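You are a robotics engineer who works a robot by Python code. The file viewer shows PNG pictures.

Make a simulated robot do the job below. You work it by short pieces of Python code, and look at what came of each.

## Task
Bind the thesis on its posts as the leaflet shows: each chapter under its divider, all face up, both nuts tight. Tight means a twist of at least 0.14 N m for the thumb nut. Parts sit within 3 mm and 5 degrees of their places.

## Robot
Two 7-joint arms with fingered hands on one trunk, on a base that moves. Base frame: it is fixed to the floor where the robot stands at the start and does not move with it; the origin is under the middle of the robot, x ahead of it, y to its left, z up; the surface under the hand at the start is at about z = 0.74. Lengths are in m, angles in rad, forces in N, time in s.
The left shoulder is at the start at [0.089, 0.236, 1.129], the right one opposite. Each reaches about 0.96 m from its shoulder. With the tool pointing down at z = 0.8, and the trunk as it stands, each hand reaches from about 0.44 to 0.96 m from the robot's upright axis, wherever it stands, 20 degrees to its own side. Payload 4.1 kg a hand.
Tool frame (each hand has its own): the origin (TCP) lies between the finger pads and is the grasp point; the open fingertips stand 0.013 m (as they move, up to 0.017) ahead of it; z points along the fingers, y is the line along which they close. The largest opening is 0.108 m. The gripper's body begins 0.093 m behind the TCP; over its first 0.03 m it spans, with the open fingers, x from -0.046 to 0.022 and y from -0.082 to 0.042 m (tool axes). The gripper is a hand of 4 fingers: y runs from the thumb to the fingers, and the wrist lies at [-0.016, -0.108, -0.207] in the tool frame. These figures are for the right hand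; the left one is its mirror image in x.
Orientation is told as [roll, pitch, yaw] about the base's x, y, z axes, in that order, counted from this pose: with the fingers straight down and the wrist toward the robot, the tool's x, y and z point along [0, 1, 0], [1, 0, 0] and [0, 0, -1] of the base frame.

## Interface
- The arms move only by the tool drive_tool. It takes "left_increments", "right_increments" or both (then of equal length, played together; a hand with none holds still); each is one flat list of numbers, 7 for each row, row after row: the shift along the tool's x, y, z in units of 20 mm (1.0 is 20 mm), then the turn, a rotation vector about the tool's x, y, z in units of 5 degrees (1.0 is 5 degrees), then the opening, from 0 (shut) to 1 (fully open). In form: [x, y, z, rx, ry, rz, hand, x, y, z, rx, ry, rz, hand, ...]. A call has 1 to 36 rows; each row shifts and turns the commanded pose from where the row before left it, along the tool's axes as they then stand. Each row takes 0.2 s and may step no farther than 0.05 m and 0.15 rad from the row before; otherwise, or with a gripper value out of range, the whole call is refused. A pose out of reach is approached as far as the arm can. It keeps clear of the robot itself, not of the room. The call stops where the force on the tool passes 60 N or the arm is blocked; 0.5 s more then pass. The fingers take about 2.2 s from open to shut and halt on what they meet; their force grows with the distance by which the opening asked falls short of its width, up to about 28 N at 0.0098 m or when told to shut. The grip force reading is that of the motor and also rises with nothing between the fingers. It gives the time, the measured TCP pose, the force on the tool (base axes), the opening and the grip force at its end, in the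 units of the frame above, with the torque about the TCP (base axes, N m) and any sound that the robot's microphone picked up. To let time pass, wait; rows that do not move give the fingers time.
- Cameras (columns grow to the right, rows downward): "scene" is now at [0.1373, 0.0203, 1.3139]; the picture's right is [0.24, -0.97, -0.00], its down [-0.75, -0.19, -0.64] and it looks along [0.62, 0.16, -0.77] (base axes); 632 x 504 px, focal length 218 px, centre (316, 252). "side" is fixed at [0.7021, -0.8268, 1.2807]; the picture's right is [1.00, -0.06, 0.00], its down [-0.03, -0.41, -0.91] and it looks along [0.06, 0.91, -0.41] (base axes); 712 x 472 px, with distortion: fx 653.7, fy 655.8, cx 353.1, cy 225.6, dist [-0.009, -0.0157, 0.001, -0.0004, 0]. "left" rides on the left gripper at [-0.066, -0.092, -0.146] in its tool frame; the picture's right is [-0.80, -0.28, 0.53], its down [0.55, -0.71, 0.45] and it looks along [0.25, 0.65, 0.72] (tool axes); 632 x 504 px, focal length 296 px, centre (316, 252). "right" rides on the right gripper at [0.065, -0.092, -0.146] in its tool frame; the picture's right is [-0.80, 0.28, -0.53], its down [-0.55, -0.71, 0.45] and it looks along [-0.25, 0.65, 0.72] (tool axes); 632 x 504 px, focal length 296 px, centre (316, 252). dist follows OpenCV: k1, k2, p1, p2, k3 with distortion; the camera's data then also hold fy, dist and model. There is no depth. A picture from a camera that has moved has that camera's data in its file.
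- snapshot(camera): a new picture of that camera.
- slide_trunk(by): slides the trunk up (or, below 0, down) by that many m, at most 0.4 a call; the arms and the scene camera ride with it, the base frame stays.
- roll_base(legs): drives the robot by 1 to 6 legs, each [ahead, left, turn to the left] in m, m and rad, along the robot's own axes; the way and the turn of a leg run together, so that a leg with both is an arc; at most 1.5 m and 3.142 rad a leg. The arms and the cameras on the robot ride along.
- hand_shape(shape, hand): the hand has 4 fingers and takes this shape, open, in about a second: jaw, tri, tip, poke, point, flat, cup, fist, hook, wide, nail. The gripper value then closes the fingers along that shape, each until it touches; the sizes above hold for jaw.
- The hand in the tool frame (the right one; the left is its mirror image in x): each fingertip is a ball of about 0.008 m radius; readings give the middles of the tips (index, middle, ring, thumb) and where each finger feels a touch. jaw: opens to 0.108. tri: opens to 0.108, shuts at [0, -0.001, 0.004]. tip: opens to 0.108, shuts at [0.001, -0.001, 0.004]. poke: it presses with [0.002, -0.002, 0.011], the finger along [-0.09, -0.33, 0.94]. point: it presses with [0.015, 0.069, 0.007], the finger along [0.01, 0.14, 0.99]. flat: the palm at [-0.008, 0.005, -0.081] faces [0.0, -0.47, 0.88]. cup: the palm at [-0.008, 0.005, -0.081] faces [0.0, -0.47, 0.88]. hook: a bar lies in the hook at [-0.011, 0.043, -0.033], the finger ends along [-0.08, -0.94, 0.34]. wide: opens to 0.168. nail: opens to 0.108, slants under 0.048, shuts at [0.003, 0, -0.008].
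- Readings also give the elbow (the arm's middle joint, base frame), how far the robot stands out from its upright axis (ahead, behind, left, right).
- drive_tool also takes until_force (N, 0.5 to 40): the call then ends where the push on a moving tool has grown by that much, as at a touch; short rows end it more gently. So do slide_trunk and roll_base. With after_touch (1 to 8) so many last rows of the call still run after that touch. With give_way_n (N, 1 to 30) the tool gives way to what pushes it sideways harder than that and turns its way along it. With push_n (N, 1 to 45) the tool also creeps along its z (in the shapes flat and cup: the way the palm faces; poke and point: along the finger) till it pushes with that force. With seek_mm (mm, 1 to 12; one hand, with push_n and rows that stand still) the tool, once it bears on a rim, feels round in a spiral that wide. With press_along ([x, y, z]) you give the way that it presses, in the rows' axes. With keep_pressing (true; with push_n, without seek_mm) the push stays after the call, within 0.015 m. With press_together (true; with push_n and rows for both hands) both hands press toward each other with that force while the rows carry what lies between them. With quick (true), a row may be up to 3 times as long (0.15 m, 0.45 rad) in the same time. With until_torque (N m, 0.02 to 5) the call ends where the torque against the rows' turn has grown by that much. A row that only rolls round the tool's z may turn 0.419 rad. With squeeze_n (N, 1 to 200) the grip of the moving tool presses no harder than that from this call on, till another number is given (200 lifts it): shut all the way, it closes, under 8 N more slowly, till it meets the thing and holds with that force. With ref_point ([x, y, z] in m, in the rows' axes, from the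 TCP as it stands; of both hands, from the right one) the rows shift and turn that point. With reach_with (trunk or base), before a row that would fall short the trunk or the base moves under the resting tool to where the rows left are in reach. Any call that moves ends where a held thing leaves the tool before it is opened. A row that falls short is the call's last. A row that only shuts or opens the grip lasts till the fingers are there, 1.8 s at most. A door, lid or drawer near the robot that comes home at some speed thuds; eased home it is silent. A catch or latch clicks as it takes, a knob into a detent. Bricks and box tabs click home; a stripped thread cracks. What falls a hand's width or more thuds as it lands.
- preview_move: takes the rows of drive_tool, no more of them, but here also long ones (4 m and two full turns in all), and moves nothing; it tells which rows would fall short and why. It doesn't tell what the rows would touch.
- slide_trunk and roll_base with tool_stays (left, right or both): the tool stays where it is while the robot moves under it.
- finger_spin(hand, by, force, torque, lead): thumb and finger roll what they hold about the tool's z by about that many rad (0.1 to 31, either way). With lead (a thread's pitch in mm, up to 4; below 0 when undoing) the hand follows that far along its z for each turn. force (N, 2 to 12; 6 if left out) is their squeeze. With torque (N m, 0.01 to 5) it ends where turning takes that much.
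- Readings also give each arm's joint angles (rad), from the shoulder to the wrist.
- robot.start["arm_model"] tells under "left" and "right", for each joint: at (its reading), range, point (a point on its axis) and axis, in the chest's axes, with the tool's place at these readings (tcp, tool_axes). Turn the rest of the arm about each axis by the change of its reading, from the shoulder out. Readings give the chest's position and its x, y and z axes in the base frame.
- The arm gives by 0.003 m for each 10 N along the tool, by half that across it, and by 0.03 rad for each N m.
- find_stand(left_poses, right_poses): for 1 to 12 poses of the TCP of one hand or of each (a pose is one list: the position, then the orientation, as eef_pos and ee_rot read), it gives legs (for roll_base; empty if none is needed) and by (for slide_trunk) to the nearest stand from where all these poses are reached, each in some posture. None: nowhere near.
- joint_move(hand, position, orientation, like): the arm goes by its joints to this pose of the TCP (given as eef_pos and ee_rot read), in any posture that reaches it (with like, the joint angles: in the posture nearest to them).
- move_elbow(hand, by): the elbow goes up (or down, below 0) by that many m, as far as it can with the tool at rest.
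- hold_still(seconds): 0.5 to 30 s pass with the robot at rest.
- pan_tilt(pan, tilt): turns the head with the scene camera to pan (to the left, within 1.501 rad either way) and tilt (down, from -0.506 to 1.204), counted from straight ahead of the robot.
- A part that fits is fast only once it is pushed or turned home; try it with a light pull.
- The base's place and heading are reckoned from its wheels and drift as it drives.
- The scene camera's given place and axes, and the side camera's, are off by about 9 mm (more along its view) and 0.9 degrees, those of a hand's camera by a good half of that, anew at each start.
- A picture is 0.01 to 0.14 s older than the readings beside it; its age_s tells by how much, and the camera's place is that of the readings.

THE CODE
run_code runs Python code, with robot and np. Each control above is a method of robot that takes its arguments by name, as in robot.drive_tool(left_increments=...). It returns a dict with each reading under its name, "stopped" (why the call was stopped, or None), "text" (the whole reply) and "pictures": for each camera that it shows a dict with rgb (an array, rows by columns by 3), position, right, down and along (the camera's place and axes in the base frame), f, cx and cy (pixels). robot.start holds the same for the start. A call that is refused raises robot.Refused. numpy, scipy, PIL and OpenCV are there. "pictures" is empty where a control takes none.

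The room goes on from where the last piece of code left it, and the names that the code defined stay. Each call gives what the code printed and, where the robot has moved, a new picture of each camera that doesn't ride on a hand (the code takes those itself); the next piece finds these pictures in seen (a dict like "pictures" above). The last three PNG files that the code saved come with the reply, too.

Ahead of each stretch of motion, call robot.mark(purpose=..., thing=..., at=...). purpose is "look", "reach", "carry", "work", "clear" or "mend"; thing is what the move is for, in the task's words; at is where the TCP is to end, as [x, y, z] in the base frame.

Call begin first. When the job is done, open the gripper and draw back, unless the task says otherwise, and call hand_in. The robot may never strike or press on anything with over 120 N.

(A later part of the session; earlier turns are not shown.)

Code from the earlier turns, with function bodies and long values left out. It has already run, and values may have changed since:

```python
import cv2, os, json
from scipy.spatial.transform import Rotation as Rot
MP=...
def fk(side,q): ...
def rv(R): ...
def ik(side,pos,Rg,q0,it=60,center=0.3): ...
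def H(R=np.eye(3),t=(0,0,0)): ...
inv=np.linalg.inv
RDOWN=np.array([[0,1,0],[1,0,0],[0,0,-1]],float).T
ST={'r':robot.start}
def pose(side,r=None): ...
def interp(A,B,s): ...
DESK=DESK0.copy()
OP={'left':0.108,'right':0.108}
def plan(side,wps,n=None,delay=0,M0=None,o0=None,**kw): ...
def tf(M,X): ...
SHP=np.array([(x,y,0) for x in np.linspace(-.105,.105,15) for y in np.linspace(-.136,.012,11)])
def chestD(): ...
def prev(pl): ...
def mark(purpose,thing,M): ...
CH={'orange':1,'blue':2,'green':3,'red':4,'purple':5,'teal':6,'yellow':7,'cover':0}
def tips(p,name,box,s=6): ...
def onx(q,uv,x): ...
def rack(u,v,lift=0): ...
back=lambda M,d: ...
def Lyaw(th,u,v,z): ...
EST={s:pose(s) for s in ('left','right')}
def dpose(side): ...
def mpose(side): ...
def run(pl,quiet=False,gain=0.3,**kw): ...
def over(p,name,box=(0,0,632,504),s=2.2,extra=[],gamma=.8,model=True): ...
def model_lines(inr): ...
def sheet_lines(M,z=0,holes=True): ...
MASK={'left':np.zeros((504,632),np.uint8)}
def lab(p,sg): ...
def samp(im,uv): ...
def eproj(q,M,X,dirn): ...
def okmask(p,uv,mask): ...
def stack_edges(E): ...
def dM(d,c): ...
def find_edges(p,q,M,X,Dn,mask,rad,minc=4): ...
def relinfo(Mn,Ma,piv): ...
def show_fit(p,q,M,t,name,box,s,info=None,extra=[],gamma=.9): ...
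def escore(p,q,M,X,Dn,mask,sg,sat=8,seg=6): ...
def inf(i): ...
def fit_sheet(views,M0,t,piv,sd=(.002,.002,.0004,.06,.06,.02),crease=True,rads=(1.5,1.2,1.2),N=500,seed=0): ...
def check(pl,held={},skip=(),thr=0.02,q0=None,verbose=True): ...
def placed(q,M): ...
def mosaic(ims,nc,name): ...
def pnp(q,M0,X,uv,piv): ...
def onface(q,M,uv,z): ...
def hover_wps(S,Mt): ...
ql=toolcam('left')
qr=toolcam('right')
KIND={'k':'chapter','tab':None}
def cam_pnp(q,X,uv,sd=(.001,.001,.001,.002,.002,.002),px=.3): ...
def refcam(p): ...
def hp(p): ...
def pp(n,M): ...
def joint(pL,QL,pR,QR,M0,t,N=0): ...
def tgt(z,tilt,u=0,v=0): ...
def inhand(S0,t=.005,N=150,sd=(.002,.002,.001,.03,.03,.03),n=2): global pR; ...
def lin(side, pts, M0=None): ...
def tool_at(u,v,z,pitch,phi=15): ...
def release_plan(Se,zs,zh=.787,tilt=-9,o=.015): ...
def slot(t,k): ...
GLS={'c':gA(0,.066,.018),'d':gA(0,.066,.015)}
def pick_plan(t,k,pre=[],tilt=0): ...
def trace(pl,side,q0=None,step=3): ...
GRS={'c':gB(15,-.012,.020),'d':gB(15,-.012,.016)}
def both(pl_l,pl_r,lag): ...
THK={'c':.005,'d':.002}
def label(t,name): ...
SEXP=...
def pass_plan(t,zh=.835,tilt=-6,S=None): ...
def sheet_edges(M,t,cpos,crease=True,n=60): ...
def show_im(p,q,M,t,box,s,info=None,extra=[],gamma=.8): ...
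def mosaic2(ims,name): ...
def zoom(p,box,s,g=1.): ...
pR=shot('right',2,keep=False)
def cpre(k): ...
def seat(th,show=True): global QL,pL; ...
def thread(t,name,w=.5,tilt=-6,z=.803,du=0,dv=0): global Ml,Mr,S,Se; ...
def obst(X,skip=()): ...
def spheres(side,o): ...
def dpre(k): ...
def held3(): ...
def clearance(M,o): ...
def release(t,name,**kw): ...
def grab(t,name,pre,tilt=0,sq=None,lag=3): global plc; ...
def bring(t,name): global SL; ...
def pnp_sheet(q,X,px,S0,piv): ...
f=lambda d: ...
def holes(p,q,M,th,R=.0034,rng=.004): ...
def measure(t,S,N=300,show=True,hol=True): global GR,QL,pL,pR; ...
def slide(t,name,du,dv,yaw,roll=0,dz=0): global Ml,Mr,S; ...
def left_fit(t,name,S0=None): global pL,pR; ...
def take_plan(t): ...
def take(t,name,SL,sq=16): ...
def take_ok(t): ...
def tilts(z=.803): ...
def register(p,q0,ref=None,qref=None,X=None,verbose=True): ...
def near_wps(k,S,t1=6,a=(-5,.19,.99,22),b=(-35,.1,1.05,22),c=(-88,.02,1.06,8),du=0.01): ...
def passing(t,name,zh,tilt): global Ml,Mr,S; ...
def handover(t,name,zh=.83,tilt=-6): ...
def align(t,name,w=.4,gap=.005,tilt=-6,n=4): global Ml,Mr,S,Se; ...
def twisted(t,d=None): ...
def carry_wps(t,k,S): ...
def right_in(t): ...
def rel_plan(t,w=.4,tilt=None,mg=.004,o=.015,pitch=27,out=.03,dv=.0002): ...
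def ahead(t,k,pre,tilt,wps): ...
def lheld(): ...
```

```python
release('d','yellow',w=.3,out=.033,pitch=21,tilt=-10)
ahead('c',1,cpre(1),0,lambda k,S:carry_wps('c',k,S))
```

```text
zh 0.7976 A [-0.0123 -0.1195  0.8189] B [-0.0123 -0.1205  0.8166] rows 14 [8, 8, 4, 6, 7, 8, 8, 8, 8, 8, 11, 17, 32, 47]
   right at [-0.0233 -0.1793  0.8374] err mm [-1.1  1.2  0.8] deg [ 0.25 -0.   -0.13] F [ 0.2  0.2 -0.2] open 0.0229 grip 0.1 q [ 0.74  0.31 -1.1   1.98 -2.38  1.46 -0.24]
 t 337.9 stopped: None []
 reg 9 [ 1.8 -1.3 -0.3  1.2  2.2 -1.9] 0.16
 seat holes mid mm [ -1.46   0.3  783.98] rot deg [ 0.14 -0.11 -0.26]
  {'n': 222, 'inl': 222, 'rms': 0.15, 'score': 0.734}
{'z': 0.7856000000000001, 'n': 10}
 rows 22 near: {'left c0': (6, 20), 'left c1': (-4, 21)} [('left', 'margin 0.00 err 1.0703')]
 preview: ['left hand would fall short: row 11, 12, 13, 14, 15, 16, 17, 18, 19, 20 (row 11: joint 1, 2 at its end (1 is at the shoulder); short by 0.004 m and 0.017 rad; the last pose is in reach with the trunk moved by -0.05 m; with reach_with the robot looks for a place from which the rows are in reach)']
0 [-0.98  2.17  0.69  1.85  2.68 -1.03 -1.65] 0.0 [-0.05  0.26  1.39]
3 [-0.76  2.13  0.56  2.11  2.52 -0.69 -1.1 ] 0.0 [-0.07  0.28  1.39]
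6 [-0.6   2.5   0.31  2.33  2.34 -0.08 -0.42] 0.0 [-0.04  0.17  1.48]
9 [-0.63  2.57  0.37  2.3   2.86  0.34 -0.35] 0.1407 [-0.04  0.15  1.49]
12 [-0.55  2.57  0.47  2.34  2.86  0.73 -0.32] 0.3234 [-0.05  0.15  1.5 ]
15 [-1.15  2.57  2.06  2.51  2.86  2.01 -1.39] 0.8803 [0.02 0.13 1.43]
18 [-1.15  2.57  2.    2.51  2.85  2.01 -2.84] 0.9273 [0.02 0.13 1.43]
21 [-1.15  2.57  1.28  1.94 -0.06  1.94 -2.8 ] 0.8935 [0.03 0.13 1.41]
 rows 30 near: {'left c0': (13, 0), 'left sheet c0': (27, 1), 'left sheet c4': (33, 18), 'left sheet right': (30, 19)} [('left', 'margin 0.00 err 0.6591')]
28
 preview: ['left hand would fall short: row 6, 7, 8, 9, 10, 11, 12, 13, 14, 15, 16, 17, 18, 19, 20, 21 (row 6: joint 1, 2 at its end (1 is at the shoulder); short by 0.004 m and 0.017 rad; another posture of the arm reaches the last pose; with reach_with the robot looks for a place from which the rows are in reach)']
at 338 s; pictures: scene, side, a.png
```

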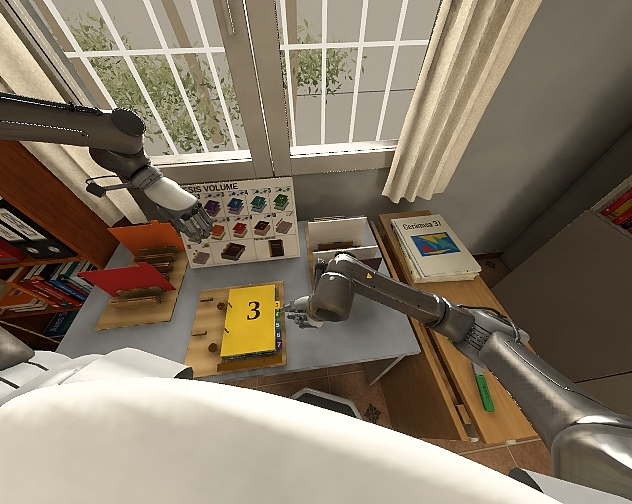

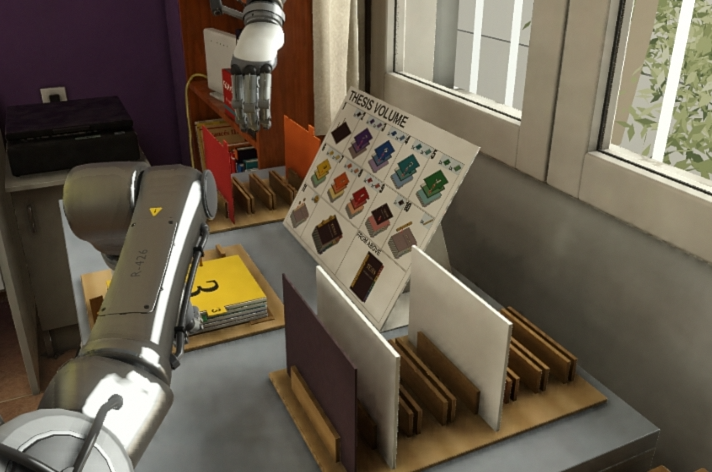

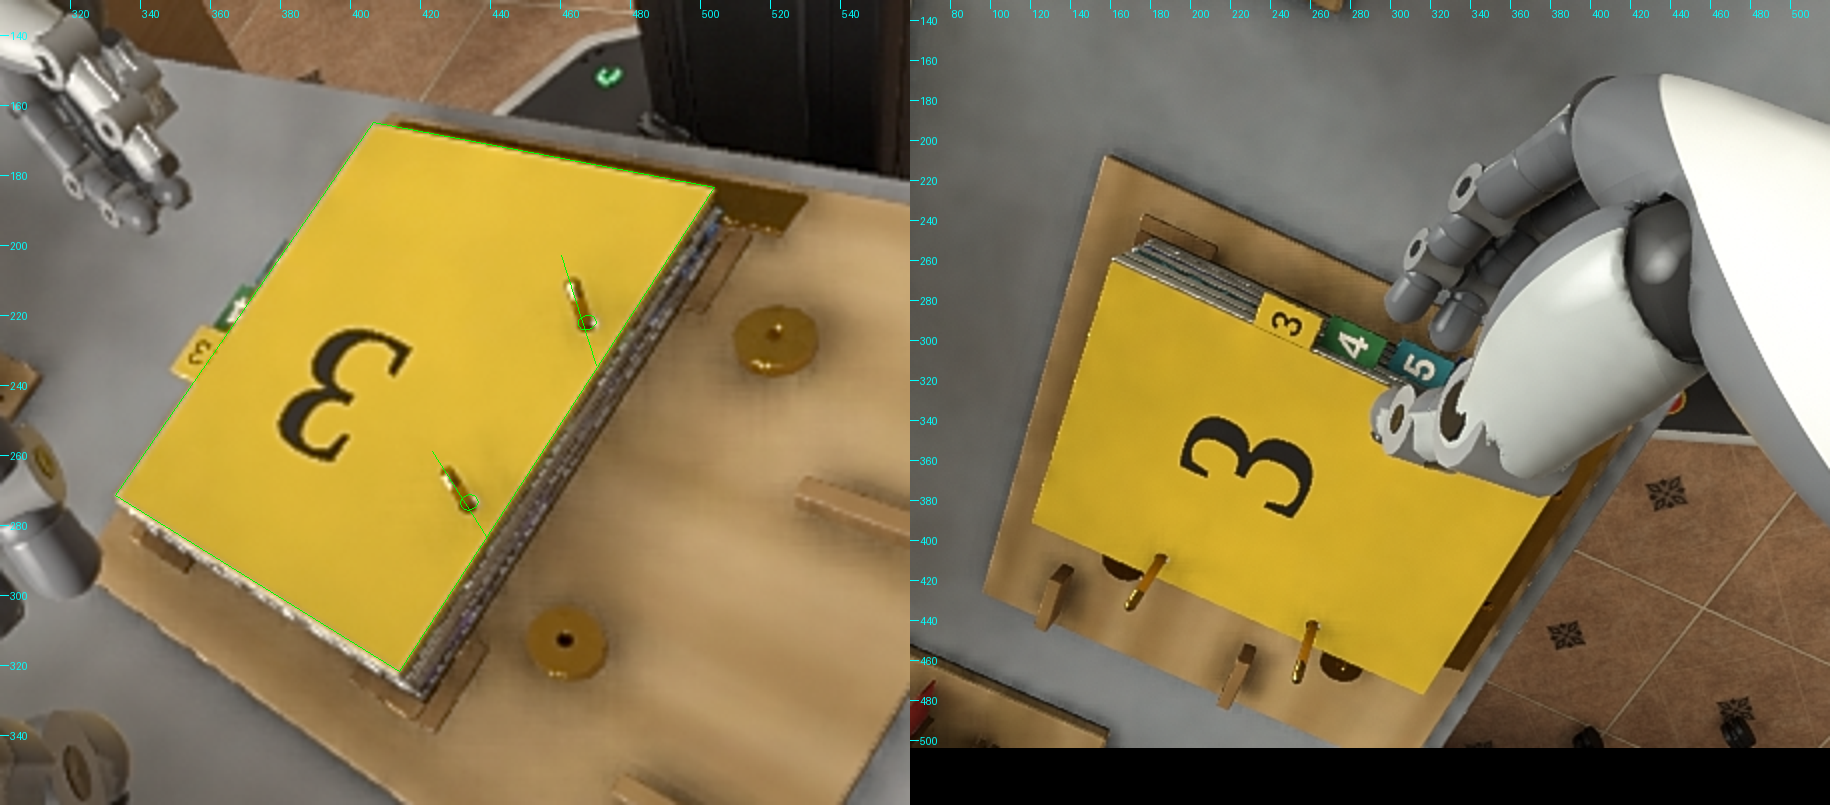

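```python
print(chestD()[:3,3]); print([ (j['range']) for j in robot.start['arm_model']['left']['joints']] if 'joints' in robot.start['arm_model']['left'] else robot.start['arm_model']['left'])
qg=np.array([1.16,.42,-1.38,1.74,.58,-1.69,1.92])
for k in (1,0):
    u,v=slot('c',k)
    for lift in (0,.1,.19):
        M=rack(u,v,lift)@GLS['c']; Mc=inv(chestD())@M; q,err,mg,pts=ik('left',Mc[:3,3],Mc[:3,:3],qg,it=60,center=.06); print(k,lift,q.round(2),round(err,4),round(mg,2),tf(chestD(),pts)[3].round(2))
        check({'left':[(M,.018)]},q0={'left':q},thr=.05,skip=('c%d'%k,))
```

```text
[-0.4131 -0.1968  1.22  ]
{'at': [1.03481, 1.01089, -0.51958, 2.17608, 1.04667, -1.80956, 1.07914], 'range': [[-1.15192, 2.96706], [-0.40143, 2.56563], [-2.56563, 2.56563], [0.03491, 2.51327], [-2.86234, 2.86234], [-2.00713, 2.00713], [-3.00197, 3.00197]], 'point': [[0.0659, 0.166, 0.0005], [0.0845, 0.2365, 0.0107], [0.1594, 0.3212, -0.0094], [0.3569, 0.5022, -0.0421], [0.4101, 0.4213, 0.0107], [0.5054, 0.2599, 0.1503], [0.5388, 0.2598, 0.1066]], 'axis': [[0.0011, -0.9554, -0.2952], [0.5076, -0.2538, 0.8234], [-0.6522, -0.7376, 0.1747], [0.2367, -0.4171, -0.8775], [-0.2211, 0.8563, -0.4667], [-0.7006, -0.4724, -0.5348], [-0.6069, 0.0002, 0.7948]], 'slides': [False, False, False, False, False, False, False], 'tcp': [0.615, 0.2436, -0.056], 'tool_axes': [[-0.0001, 1.0, -0.0003], [1.0, 0.0001, 0.0064], [0.0064, -0.0003, -1.0]]}
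1 0 [ 1.27  0.44 -1.55  1.88  0.69 -1.69  2.13] 0.0 0.32 [ 0.12 -0.09  1.13]
 rows 1 near: {'left c0': (6, 0), 'hands ': (14, 0)} [('left', 'margin 0.33 err 0.0000')]
1 0.1 [ 1.51  0.52 -1.53  1.99  0.93 -1.7   2.18] 0.0 0.31 [ 0.13 -0.1   1.23]
 rows 1 near: {} [('left', 'margin 0.32 err 0.0000')]
1 0.19 [ 1.72  0.59 -1.51  2.03  1.15 -1.67  2.17] 0.0 0.34 [ 0.12 -0.09  1.32]
 rows 1 near: {} [('left', 'margin 0.35 err 0.0000')]
0 0 [ 1.32  0.41 -1.61  1.97  0.73 -1.74  2.27] 0.0 0.27 [ 0.11 -0.11  1.14]
 rows 1 near: {'left c1': (5, 0), 'hands ': (-2, 0)} [('left', 'margin 0.27 err 0.0000')]
0 0.1 [ 1.59  0.49 -1.6   2.09  1.   -1.71  2.33] 0.0 0.3 [ 0.12 -0.12  1.26]
 rows 1 near: {} [('left', 'margin 0.31 err 0.0000')]
0 0.19 [ 1.81  0.56 -1.56  2.12  1.22 -1.66  2.31] 0.0 0.35 [ 0.11 -0.11  1.35]
 rows 1 near: {} [('left', 'margin 0.36 err 0.0000')]
at 338 s; pictures: none, as the robot has not moved
```

```python
def jsim(side,q1,o,n=24,q0=None,held=None,verbose=True):
    q0=np.array(ST['r'][side+'_joint angles']) if q0 is None else q0; ch=chestD(); other='right' if side=='left' else 'left'; low={}; path=[]
    def body(s,q,o):
        p,R,pts,axs=fk(s,q); M=ch@H(R,p); sp=spheres(s,o); X=tf(M,sp[:,:3]); pts=tf(ch,pts); w=pts[5]+.06*(ch[:3,:3]@axs[5])
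        fa=np.array([pts[4]*(1-f)+w*f for f in (0,.25,.5,.75,1)]+[pts[3]]); return np.r_[X,fa],np.r_[sp[:,3],[.05,.045,.042,.042,.045],.06],M,pts[3]
    Xo,ro,_,_=body(other,np.array(ST['r'][other+'_joint angles']),OP[other])
    for i in range(n+1):
        X,rr,M,el=body(side,q0+(q1-q0)*i/n,o); path.append(np.r_[M[:3,3],el])
        d={k:(v-rr).min() for k,v in obst(X).items()}; d['hands']=(np.linalg.norm(X[:,None]-Xo[None],axis=2)-rr[:,None]-ro[None]).min()
        for k,v in d.items():
            if v<low.get(k,(9,))[0]: low[k]=(v,i)
    if verbose: print({k:(round(v[0]*1000),v[1]) for k,v in low.items() if v[0]<.09}); print(np.array(path)[::3].round(2))
    return low
u,v=slot('c',1); Mj=rack(u,v,.11)@GLS['c']; Mc=inv(chestD())@Mj
qj,err,mg,pts=ik('left',Mc[:3,3],Mc[:3,:3],[1.3,.5,-1.45,2.,.8,-1.75,2.1],it=40,center=.02); print(qj.round(2),err)
jsim('left',qj,.02)
print(ST['r']['left_ee_rot'] if 'left_ee_rot' in ST['r'] else list(ST['r'].keys()))
```

```text
[ 1.45  0.52 -1.44  1.99  0.9  -1.77  2.13] 6.206335383118183e-17
{'stack': (67, 14), 'leaflet': (70, 16), 'c0': (37, 20), 'd1': (61, 7), 'c4': (53, 19), 'c1': (6, 20), 'hands': (84, 24)}
[[ 0.15  0.04  1.   -0.05  0.27  1.39]
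 [ 0.14  0.13  1.   -0.1   0.32  1.35]
 [ 0.12  0.16  0.97 -0.12  0.35  1.29]
 [ 0.11  0.13  0.92 -0.1   0.35  1.21]
 [ 0.12  0.05  0.88 -0.06  0.31  1.13]
 [ 0.14 -0.07  0.87  0.01  0.24  1.09]
 [ 0.15 -0.2   0.88  0.08  0.14  1.09]
 [ 0.15 -0.32  0.92  0.12  0.02  1.14]
 [ 0.13 -0.43  0.99  0.13 -0.09  1.21]]
[-0.004, 0.001, -1.687]
at 338 s; pictures: none, as the robot has not moved
```

```python
def selfmotion(side,q0,M,sgn,n=120,ds=.04):
    Mc=inv(chestD())@M; q=np.array(q0,float); out=[]; last=None; rg=MP[side][3]
    for i in range(n):
        p,R,pts,axs=fk(side,q); J=np.r_[np.cross(axs,p-pts).T,.3*axs.T]; nv=np.linalg.svd(J)[2][-1]
        nv=nv*(np.sign(nv[0])*sgn if last is None else np.sign(nv@last)); last=nv
        q,err,mg,pts=ik(side,Mc[:3,3],Mc[:3,:3],q+nv*ds,it=8,center=0); out.append(np.r_[q,tf(chestD(),pts)[3],mg])
        if mg<1e-3 or err>.002: break
    return np.array(out)
q0=np.array(ST['r']['left_joint angles'])
for sg in (1,-1): print(selfmotion('left',q0,dpose('left'),sg)[::6].round(2))
for M,like in [(Lyaw(-100,.14,.0,1.06),[1,1.7,-1.1,2.2,2.,-.9,-.8]),(Lyaw(-60,.15,-.15,1.09),[1.1,1.2,-1.1,2.3,.9,-1.1,1.])]:
    Mc=inv(chestD())@M; qj,err,mg,pts=ik('left',Mc[:3,3],Mc[:3,:3],like,it=40,center=.02); print(qj.round(2),err); jsim('left',qj,.02)
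```

```text
[[-0.98  2.19  0.68  1.83  2.7  -1.05 -1.69 -0.04  0.26  1.39  0.16]
 [-0.88  2.25  0.52  1.82  2.8  -1.03 -1.78 -0.04  0.24  1.41  0.06]]
[[-1.02  2.17  0.74  1.83  2.67 -1.06 -1.67 -0.04  0.27  1.38  0.13]
 [-1.15  2.13  0.9   1.84  2.61 -1.08 -1.62 -0.05  0.28  1.37  0.  ]]
[ 1.03  1.86 -1.01  2.17  2.35 -1.   -0.97] 1.1102230246251565e-16
{}
[[ 0.15  0.04  1.   -0.05  0.27  1.39]
 [ 0.15  0.06  1.02 -0.07  0.28  1.39]
 [ 0.15  0.08  1.04 -0.09  0.29  1.4 ]
 [ 0.15  0.08  1.04 -0.1   0.3   1.39]
 [ 0.15  0.08  1.05 -0.11  0.31  1.38]
 [ 0.15  0.07  1.05 -0.11  0.32  1.37]
 [ 0.15  0.05  1.05 -0.1   0.33  1.35]
 [ 0.14  0.03  1.05 -0.09  0.32  1.34]
 [ 0.14  0.    1.06 -0.08  0.32  1.34]]
[ 1.12  1.59 -0.99  2.46  1.38 -0.92  0.6 ] 1.9229626863835638e-16
{}
[[ 0.15  0.04  1.   -0.05  0.27  1.39]
 [ 0.15  0.08  1.02 -0.07  0.29  1.39]
 [ 0.15  0.1   1.02 -0.09  0.31  1.38]
 [ 0.15  0.09  1.02 -0.1   0.32  1.36]
 [ 0.16  0.07  1.02 -0.1   0.33  1.33]
 [ 0.16  0.03  1.03 -0.08  0.33  1.31]
 [ 0.17 -0.02  1.04 -0.06  0.32  1.29]
 [ 0.16 -0.09  1.06 -0.03  0.3   1.29]
 [ 0.15 -0.15  1.09  0.    0.28  1.3 ]]
at 338 s; pictures: none, as the robot has not moved
```

```python
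def jmove(side,M,like):
    B=DESK@M; r=robot.joint_move(hand=side,position=[float(x) for x in B[:3,3]],orientation=[float(x) for x in Rot.from_matrix(B[:3,:3]@RDOWN.T).as_euler('xyz')],like=[float(x) for x in like])
    ST['r']=r; EST[side]=interp(B,pose(side),.5)
    std=set(robot.start.keys()); print(' at',mpose(side)[:3,3],'q',np.round(r[side+'_joint angles'],2),'t',r['time_s'],r['stopped'],[l for l in r['text'].split('\n') if l.split(':')[0] not in std and 'joints allow' not in l]); return r
Mj=Lyaw(-50,.15,-.21,1.08); Mc=inv(chestD())@Mj; qj,err,mg,pts=ik('left',Mc[:3,3],Mc[:3,:3],[1.3,1.35,-1.15,2.4,1.2,-1.1,1.],it=40,center=.01); print(qj.round(2),err,mg)
low=jsim('left',qj,.02)
if min(v[0] for v in low.values())>.08:
    mark('reach',label('c','orange'),rack(*slot('c',1))@GLS['c']); jmove('left',Mj,qj)
    ahead('c',1,[],0,lambda k,S:carry_wps('c',k,S))
```

```text
[ 1.25  1.4  -1.15  2.46  1.12 -1.08  1.01] 1.415262216750919e-16 0.048892594939160094
{}
[[ 0.15  0.04  1.   -0.05  0.27  1.39]
 [ 0.15  0.09  1.01 -0.08  0.29  1.38]
 [ 0.14  0.11  1.01 -0.1   0.32  1.36]
 [ 0.15  0.11  1.01 -0.1   0.33  1.33]
 [ 0.16  0.08  1.   -0.09  0.34  1.3 ]
 [ 0.17  0.02  1.   -0.06  0.33  1.27]
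 [ 0.17 -0.05  1.01 -0.02  0.3   1.25]
 [ 0.17 -0.13  1.04  0.02  0.27  1.26]
 [ 0.15 -0.21  1.08  0.05  0.22  1.28]]
 at [ 0.1506 -0.2095  1.0804] q [ 1.27  1.41 -1.16  2.48  1.13 -1.08  1.01] t 342.4 None []
 rows 13 near: {'left c0': (6, 11), 'left c1': (-4, 12), 'hands ': (16, 11)} [('left', 'margin 0.05 err 0.0000')]
 preview: ['left hand would fall short: row 11 (row 11: the arm would meet the other arm; short by 0.013 m and 0.0 rad; the last pose is in reach with the trunk moved by -0.05 m; with reach_with the robot looks for a place from which the rows are in reach)']
0 [ 1.27  1.37 -1.17  2.46  1.08 -1.11  1.07] 0.0 [0.06 0.22 1.28]
3 [ 1.29  0.95 -1.31  2.35  0.8  -1.51  1.62] 0.0 [0.13 0.08 1.22]
6 [ 1.34  0.55 -1.42  2.04  0.78 -1.77  2.03] 0.0 [ 0.13 -0.07  1.17]
9 [ 1.3   0.45 -1.54  1.9   0.72 -1.7   2.14] 0.0 [ 0.12 -0.09  1.14]
12 [ 1.3   0.45 -1.58  1.88  0.71 -1.67  2.16] 0.0 [ 0.12 -0.1   1.14]
 rows 30 near: {'left c0': (13, 0), 'left sheet c0': (27, 1), 'left sheet c4': (33, 18), 'hands ': (21, 0), 'left sheet right': (30, 19)} [('left', 'margin 0.18 err 0.0000')]
24
 preview: ['left hand would fall short: row 6, 18 (row 6: the arm would meet the other arm; short by 0.011 m and 0.0 rad; another posture of the arm reaches the last pose; with reach_with the robot looks for a place from which the rows are in reach)']
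at 342 s; pictures: scene, side
```

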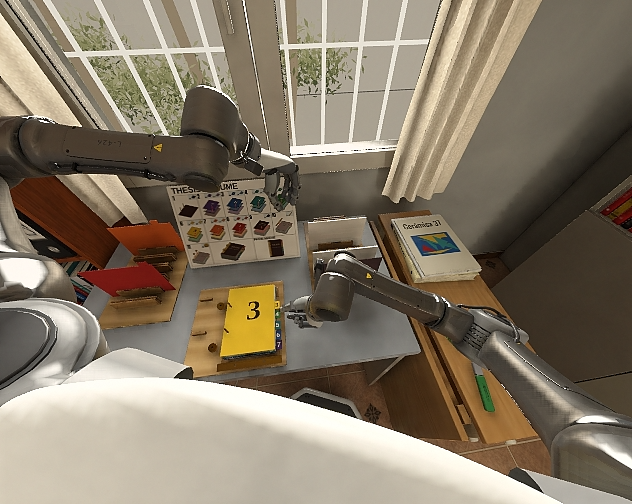

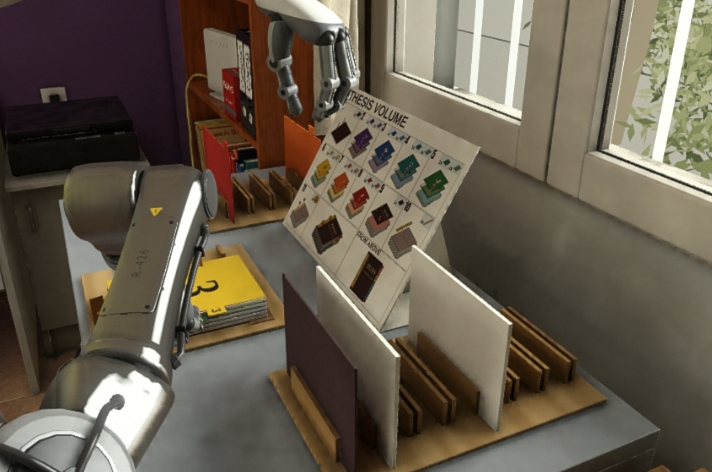

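```python
def grab2(t,name,pre,rback,tilt=0,sq=22):
    k=CH[name]; lp=pick_plan(t,k,pre=pre,tilt=tilt); pl={'left':lp}
    if rback: pl['right']=lin('right',[(H(t=(-rback,0,0))@dpose('right'),OP['right'],5)])
    low,_=check(pl,thr=.04)
    bad=[kk for kk,v in low.items() if v[0]<.003 and kk[1]!=t+str(k)]
    if bad or 'every row is in reach' not in prev(pl): print('NOT RUN',bad); return False
    mark('reach',label(t,name),lp[-1][0]); run(pl,squeeze_n=sq); return True
def twisted(t,d=None):
    d=d if d is not None else ((-2.6,-6.5,-2.1) if t=='d' else (-2,-6.5,-7)); G=GLS[t]; return inv(G)@dM(np.r_[0,0,0,np.radians(d)],G[:3,3])
if grab2('c','orange',[(Lyaw(-12,.135,-.39,1.02),.018)],.04):
    S0=twisted('c'); plc=both(plan('left',carry_wps('c',1,S0)),right_in('c'),3)
    for d in ((1,-9,-20),(-2,-7,-2)): check(plc,held={'left':inv(twisted('c',d))},skip=('c1','rackC','desk'),thr=.04)
    prev(plc)
```

```text
rows 14 near: {'left c0': (6, 12), 'left c1': (-4, 13), 'hands ': (38, 12)} [('left', 'margin 0.05 err 0.0000'), ('right', 'margin 0.43 err 0.0000')]
 preview: ['every row is in reach']
   left at [ 0.1308 -0.4357  0.8759] err mm [-1.2 -1.2  0.1] deg [-0.34 -0.23 -0.25] F [ 1.2 -0.6  0.8] open 0.0 grip 21.8 q [ 1.25  0.45 -1.53  1.9   0.66 -1.71  2.13]
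   right at [-0.0625 -0.1803  0.8352] err mm [ 0.1 -0.2 -1.6] deg [ 0.35 -0.02 -0.14] F [0.1 0.9 0.6] open 0.0229 grip 0.0 q [ 0.7   0.32 -1.14  2.09 -2.43  1.51 -0.17]
 t 347.4 stopped: None ['left_touch: [[-0.007, 0.001, 0.006], [0.0098, 0.0016, 0.0039], [0.0276, 0.0014, -0.0006], [-0.0014, -0.0034, 0.0031]]']
 rows 33 near: {'left c0': (12, 0), 'left sheet c0': (18, 0), 'hands ': (37, 0), 'left sheet right': (22, 20)} [('left', 'margin 0.18 err 0.0000'), ('right', 'margin 0.38 err 0.0000')]
 rows 33 near: {'left c0': (12, 0), 'left sheet c0': (20, 4), 'hands ': (37, 0), 'left sheet right': (13, 30)} [('left', 'margin 0.18 err 0.0000'), ('right', 'margin 0.38 err 0.0000')]
 preview: ['every row is in reach']
at 347 s; pictures: scene, side
```

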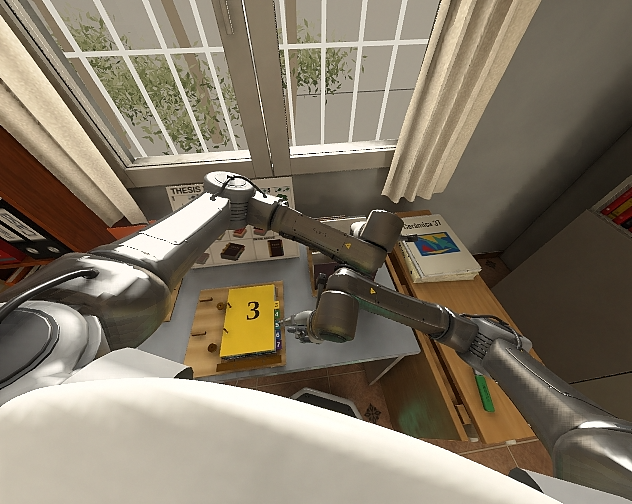

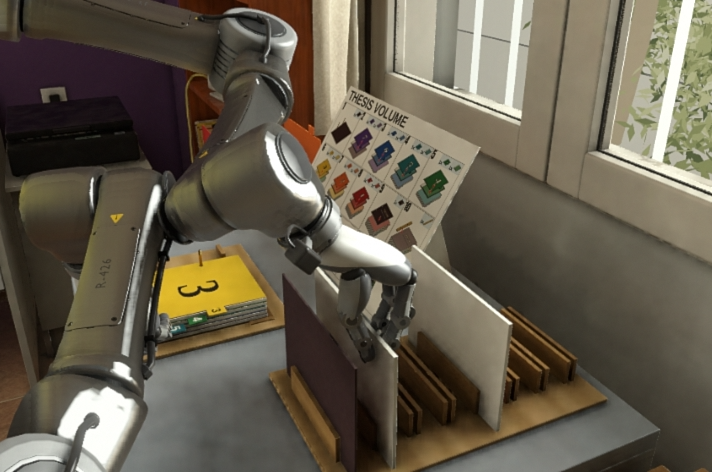

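```python
bring('c','orange')
```

```text
left at [ 0.11   -0.0903  1.0213] err mm [-1.4 -1.   1.8] deg [0.16 0.06 0.24] F [ 0.2  0.  -1. ] open 0.0 grip 22.3 q [ 1.2   1.47 -1.1   2.09  2.37 -1.41 -1.66]
   right at [ 0.1456 -0.1611  1.0747] err mm [-0.3  2.2  3.5] deg [-0.22  0.09 -0.09] F [0.8 0.4 0.4] open 0.028 grip 0.0 q [ 1.52  0.33 -1.09  1.51 -1.85  1.09 -2.37]
 t 355.3 stopped: None ['left_touch: [[-0.0098, 0.0008, 0.0056], [0.0086, -0.0002, 0.0032], [0.0268, -0.0004, -0.0014], [-0.0004, -0.0046, 0.0027]]']
 left in hand pivot shift mm [-1.7  2.3 -0.5] rot deg [ -1.26  -7.72 -20.19] {'n': 137, 'inl': 85, 'rms': 0.47, 'score': 0.485}
at 355 s; pictures: scene, side, a.png, b.png
```

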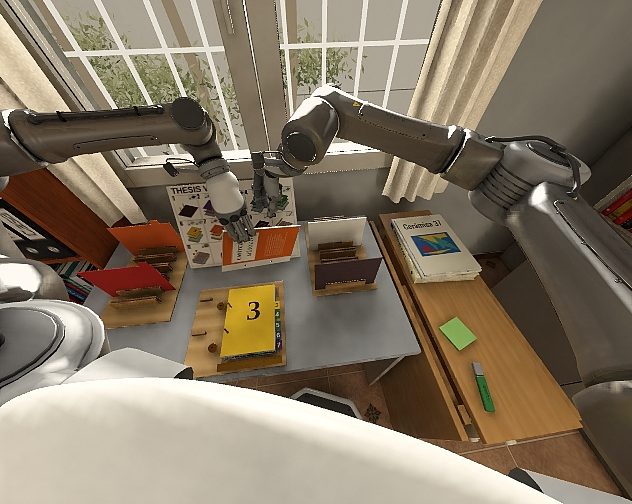

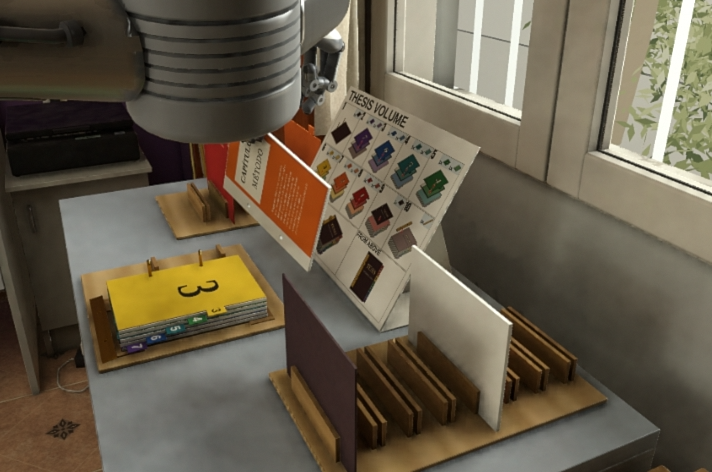

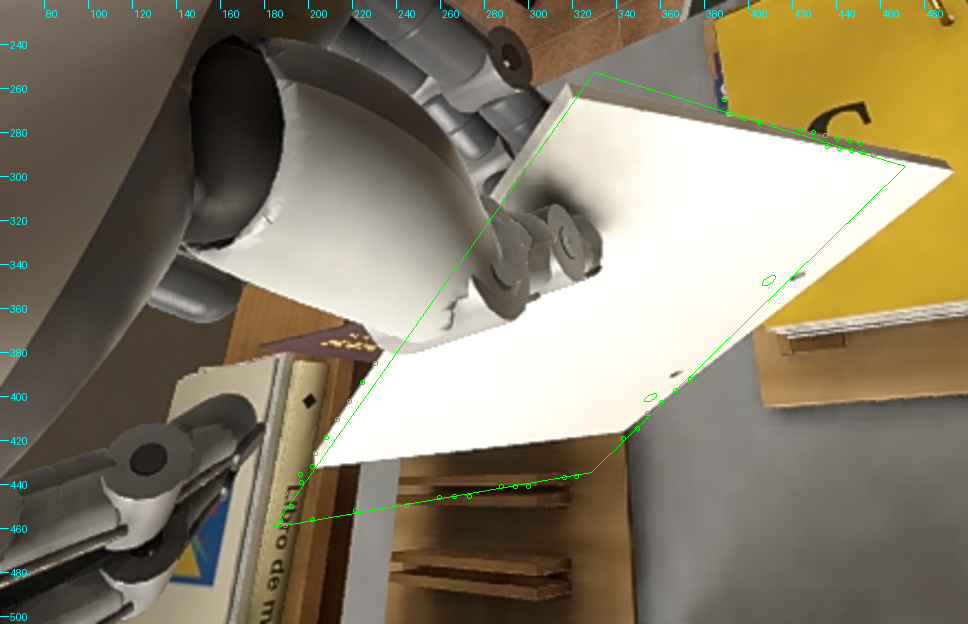

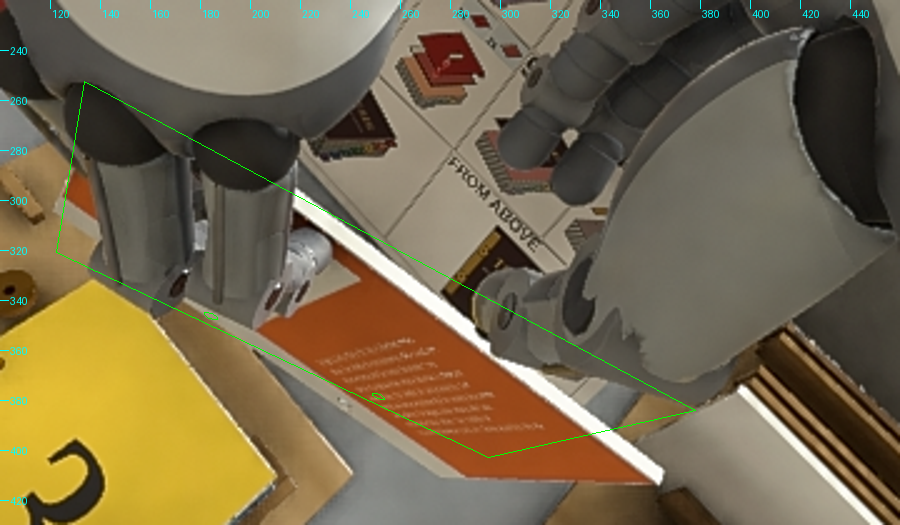

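```python
X=np.array([(.105,-.136,-.0025),(.105,.012,-.0025),(-.105,.012,-.0025),(-.105,-.136,-.0025),(.04,0,-.0025),(-.04,0,-.0025)])
px=np.array([(319.5,264.5),(493.2,297.7),(343.6,415.9),(203.6,432.3),(422.3,345.5),(367.3,390.0)])
S1=pnp_sheet(ql,X,px,twisted('c'),GLS['c'][:3,3]); print(relinfo(inv(GLS['c']),S1,GLS['c'][:3,3]))
SL=left_fit('c','orange',S1)
Y=tf(dpose('left')@SL,SHP); print({k:round(v.min()*1000) for k,v in obst(Y).items() if v.min()<.07}, Y[:,2].min())
print(take_ok('c'))
```

```text
pnp rms 0.21
pivot shift mm [-3.1  1.4 -2.1] rot deg [ -2.62  -0.2  -26.78]
 left in hand pivot shift mm [-2.5  0.7 -2.7] rot deg [ -2.69  -0.2  -26.56] {'n': 275, 'inl': 270, 'rms': 0.28, 'score': 0.705}
{} 0.8456084491246707
 rows 9 near: {'hands ': (26, 8), 'left sheet right': (1, 8)} [('right', 'margin 0.62 err 0.0000')]
 preview: ['every row is in reach']
True
at 355 s; pictures: scene, side, a.png, b.png
```

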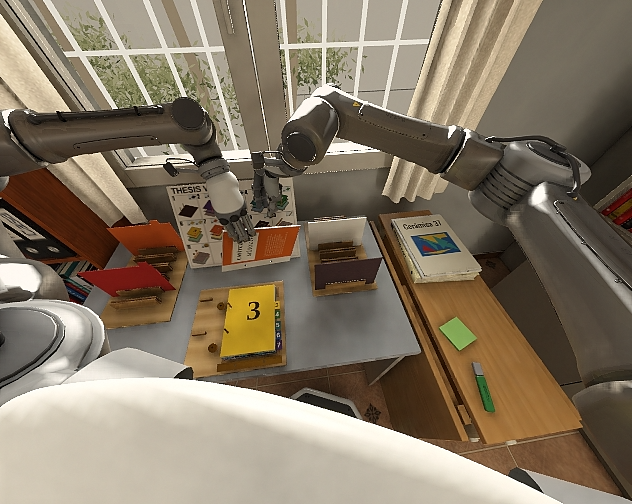

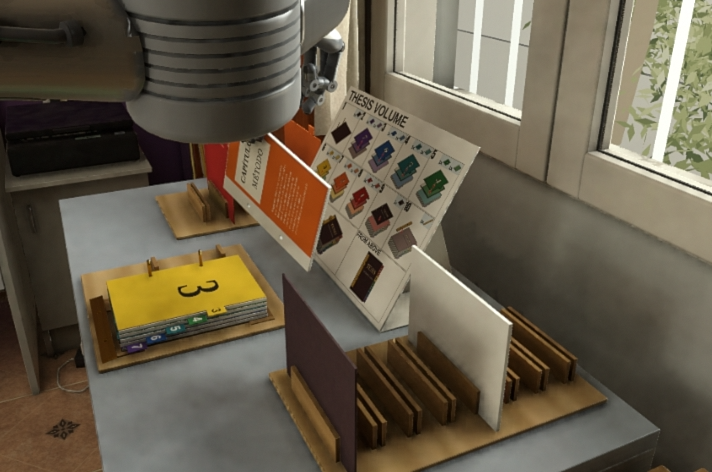

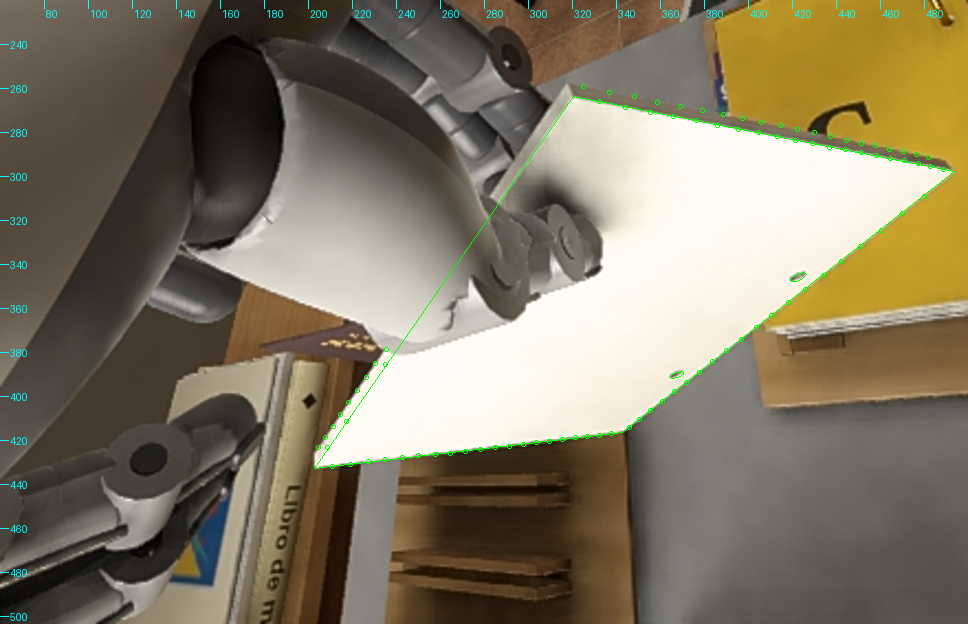

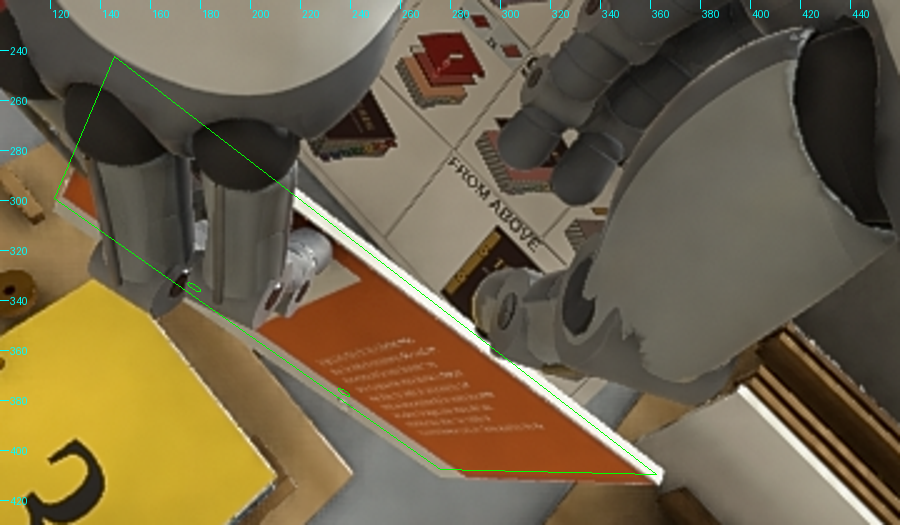

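```python
def right_refine(t,SL,w=.6):
    th=THK[t] if KIND.get('thk') is None else KIND['thk']
    q=placed(qr,dpose('right')); M0=dpose('left')@SL
    m=MASK['right'].copy(); cv2.fillPoly(m,[np.int32([(0,0),(275,0),(262,270),(222,300),(240,325),(205,358),(160,355),(128,335),(0,335)])],1)
    M,info=fit_sheet([(pR,q,m)],M0,th,np.array([0,-.08,0]),sd=(.0015,.0015,.0022,.006,.006,.004),N=500)
    d=inv(M0)@M; print(' right cam shift at grip mm',((tf(d,GRS[t][:3,3])[0]-GRS[t][:3,3])*1000).round(1),np.degrees(rv(d[:3,:3])).round(2),inf(info))
    show_fit(pR,q,M,th,'b.png',(100,220,460,430),2.5)
    return inv(dpose('left'))@interp(M0,M,w),d
SL2,d=right_refine('c',SL)
```

```text
right cam shift at grip mm [-3.2  0.7  2.3] [ 0.44 -0.39 -0.25] {'n': 228, 'inl': 220, 'rms': 0.2, 'score': 0.706}
at 355 s; pictures: b.png
```

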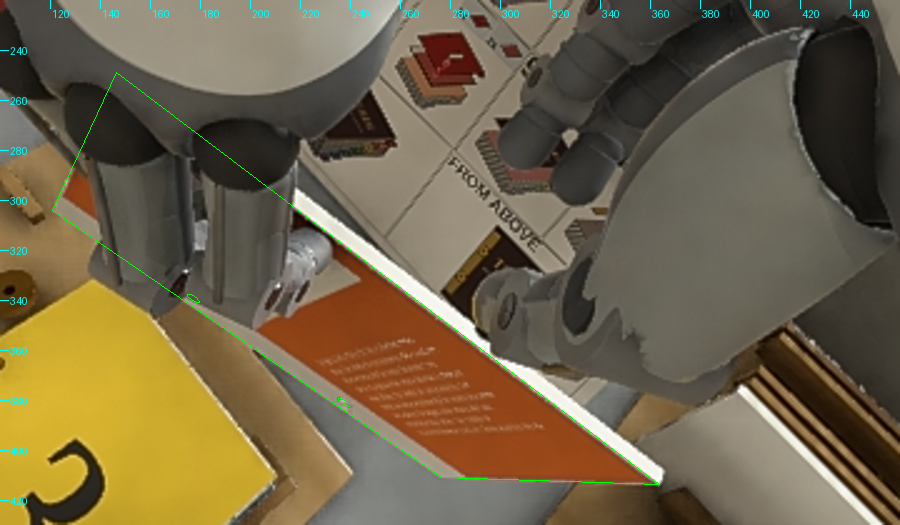

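```python
SL=interp(SL,SL2,.7)
SEXP['c']=inv(GRS['c'])@dM(np.r_[.0005,.004,.001,np.radians([-10.5,0,-1])],GRS['c'][:3,3])
handover('c','orange',zh=.835,tilt=-9)
```

```text
rows 9 near: {'hands ': (26, 8), 'left sheet right': (1, 8)} [('right', 'margin 0.62 err 0.0000')]
 preview: ['every row is in reach']
   right at [ 0.1364 -0.1533  0.9952] err mm [ 2.   0.1 -1.4] deg [-0.22 -0.28  0.12] F [-0.5 -0.9  1. ] open 0.0134 grip 16.6 q [ 1.24  0.35 -1.08  1.56 -1.91  0.85 -2.27]
 t 357.9 stopped: None ['left_touch: [[-0.011, 0.0007, 0.005], [0.0096, 0.0013, 0.0044], [0.027, 0.0, -0.0017], [-0.0007, -0.0048, 0.0027]]', 'right_touch: [[0.0079, 0.0037, 0.0022], [-0.0097, 0.0051, 0.0015], -, [0.0027, 0.0, -0.0001]]']
 held True
 rows 25 near: {'right sheet left': (-1, 4)} [('left', 'margin 0.38 err 0.0000'), ('right', 'margin 0.64 err 0.0000')]
 preview: ['every row is in reach']
   left at [0.1506 0.0441 0.9994] err mm [ 0.6 -0.9 -0.6] deg [-0.2   0.11  0.18] F [-0.9 -0.6 -0.3] open 0.0206 grip 0.1 q [ 1.02  1.78 -1.16  2.    2.4  -1.16 -1.43]
   right at [-0.012  -0.1194  0.8514] err mm [ 0.4 -0.8 -0.6] deg [-0.02 -0.05  0.21] F [-0.2 -0.  -1. ] open 0.007 grip 16.4 q [ 0.48  0.29 -1.01  1.77 -2.04  0.92 -0.66]
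 t 364.4 stopped: None ['right_touch: [[0.0088, 0.0039, 0.004], [-0.0081, 0.0046, 0.0038], -, [0.001, -0.0013, 0.0016]]']
 in hand pivot shift mm [-0.4  1.7  0.6] rot deg [-8.48  3.82 -1.  ] {'n': 460, 'inl': 436, 'rms': 0.29, 'score': 0.75}
 reg 10 [ 0.8 -0.1  0.2 -0.5  0.6 -0.6] 0.1
 right holes mid mm [ -1.91  -2.71 837.28] rot deg [-6.96  3.84  0.18]
 left holes mid mm [ -1.11  -0.22 836.31] rot deg [-7.24  4.01  0.19]
  {'n': 422, 'inl': 317, 'rms': 0.41, 'score': 0.734}
 holes near [-39.82   0.06 839.24] far [ 39.6   -0.24 833.81] mid [ -0.11  -0.09 836.53] yaw -0.22
{-6: (np.float64(-5.9), np.float64(-9.2)), -7: (np.float64(-3.5), np.float64(-6.9)), -8: (np.float64(-1.1), np.float64(-4.5)), -9: (np.float64(0.5), np.float64(-2.1)), -10: (np.float64(2.3), np.float64(0.3)), -11: (np.float64(4.2), np.float64(2.3)), -12: (np.float64(6.4), np.float64(4.3))}
at 364 s; pictures: scene, side, a.png
```

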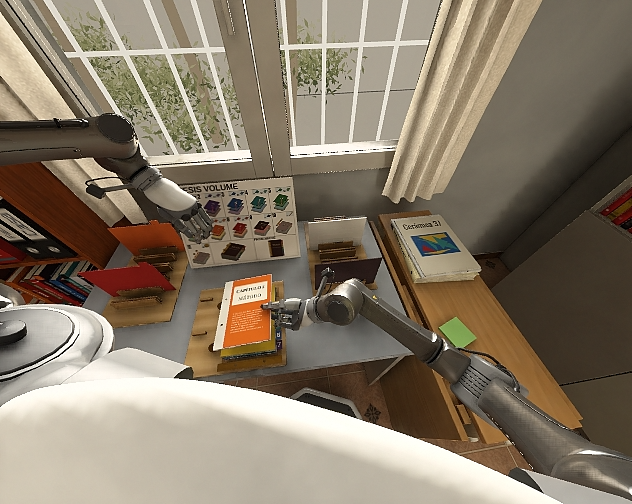

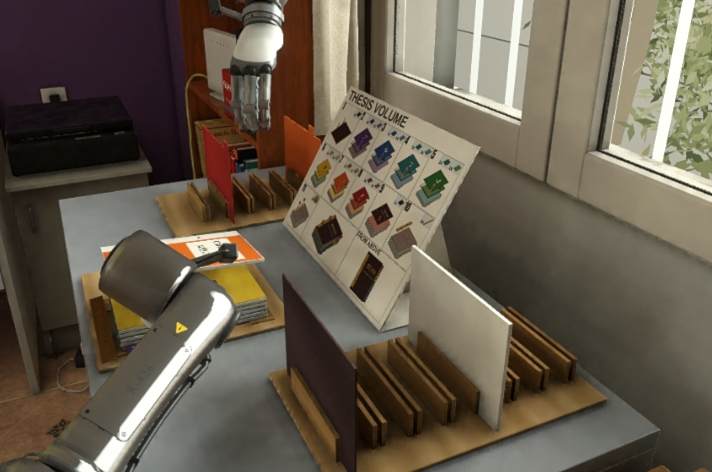

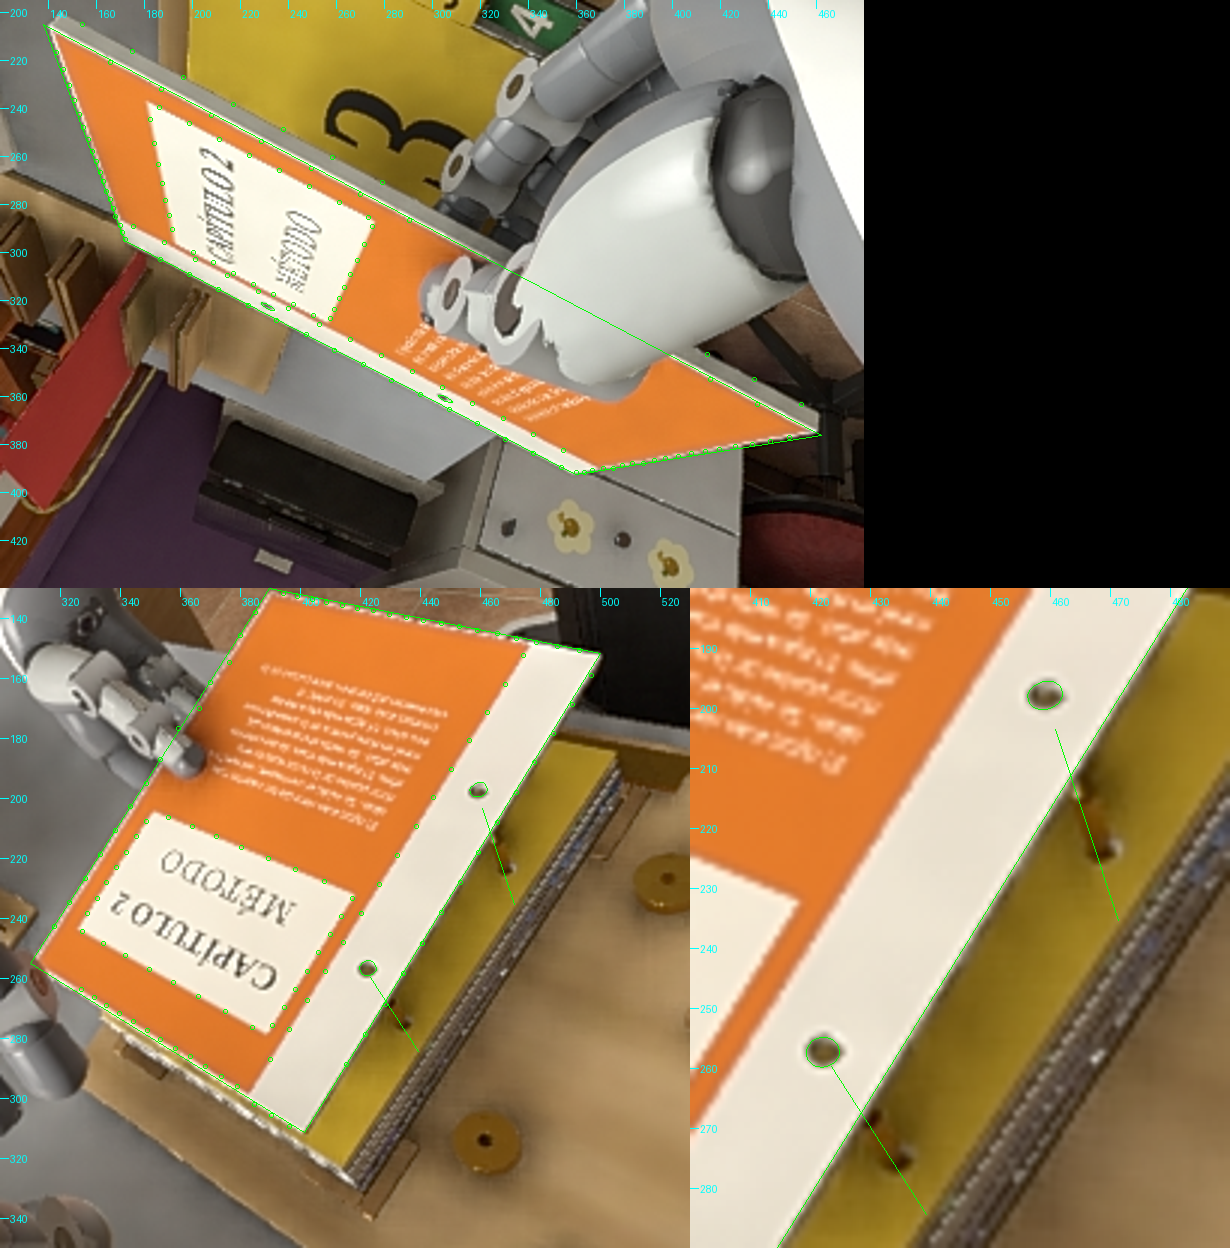

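```python
align('c','orange',w=.3,tilt=-10,n=3)
```

```text
right at [-0.0125 -0.1172  0.8407] err mm [-0.1 -0.2 -0.8] deg [ 0.06  0.13 -0.03] F [ 1.4  0.5 -0.6] open 0.007 grip 15.8 q [ 0.48  0.29 -1.03  1.78 -2.13  0.91 -0.65]
 t 365.8 stopped: None ['right_touch: [[0.0097, 0.0034, 0.0041], [-0.0087, 0.0041, 0.004], -, [0.0011, -0.0007, 0.0003]]']
 in hand pivot shift mm [-0.3  2.9 -0.1] rot deg [-8.02  3.67 -0.69] {'n': 460, 'inl': 446, 'rms': 0.31, 'score': 0.753}
 reg 11 [ 0.7 -0.1  0.1 -0.3  0.7 -0.6] 0.14
 right holes mid mm [ -1.91  -0.35 821.57] rot deg [-9.45 -0.11  0.27]
 left holes mid mm [ -1.44   0.61 821.2 ] rot deg [-9.73  0.23  0.02]
  {'n': 428, 'inl': 356, 'rms': 0.41, 'score': 0.73}
 holes near [-40.57   1.02 821.27] far [ 39.44   0.82 821.23] mid [ -0.57   0.92 821.25] yaw -0.14
at 366 s; pictures: scene, side, a.png
```

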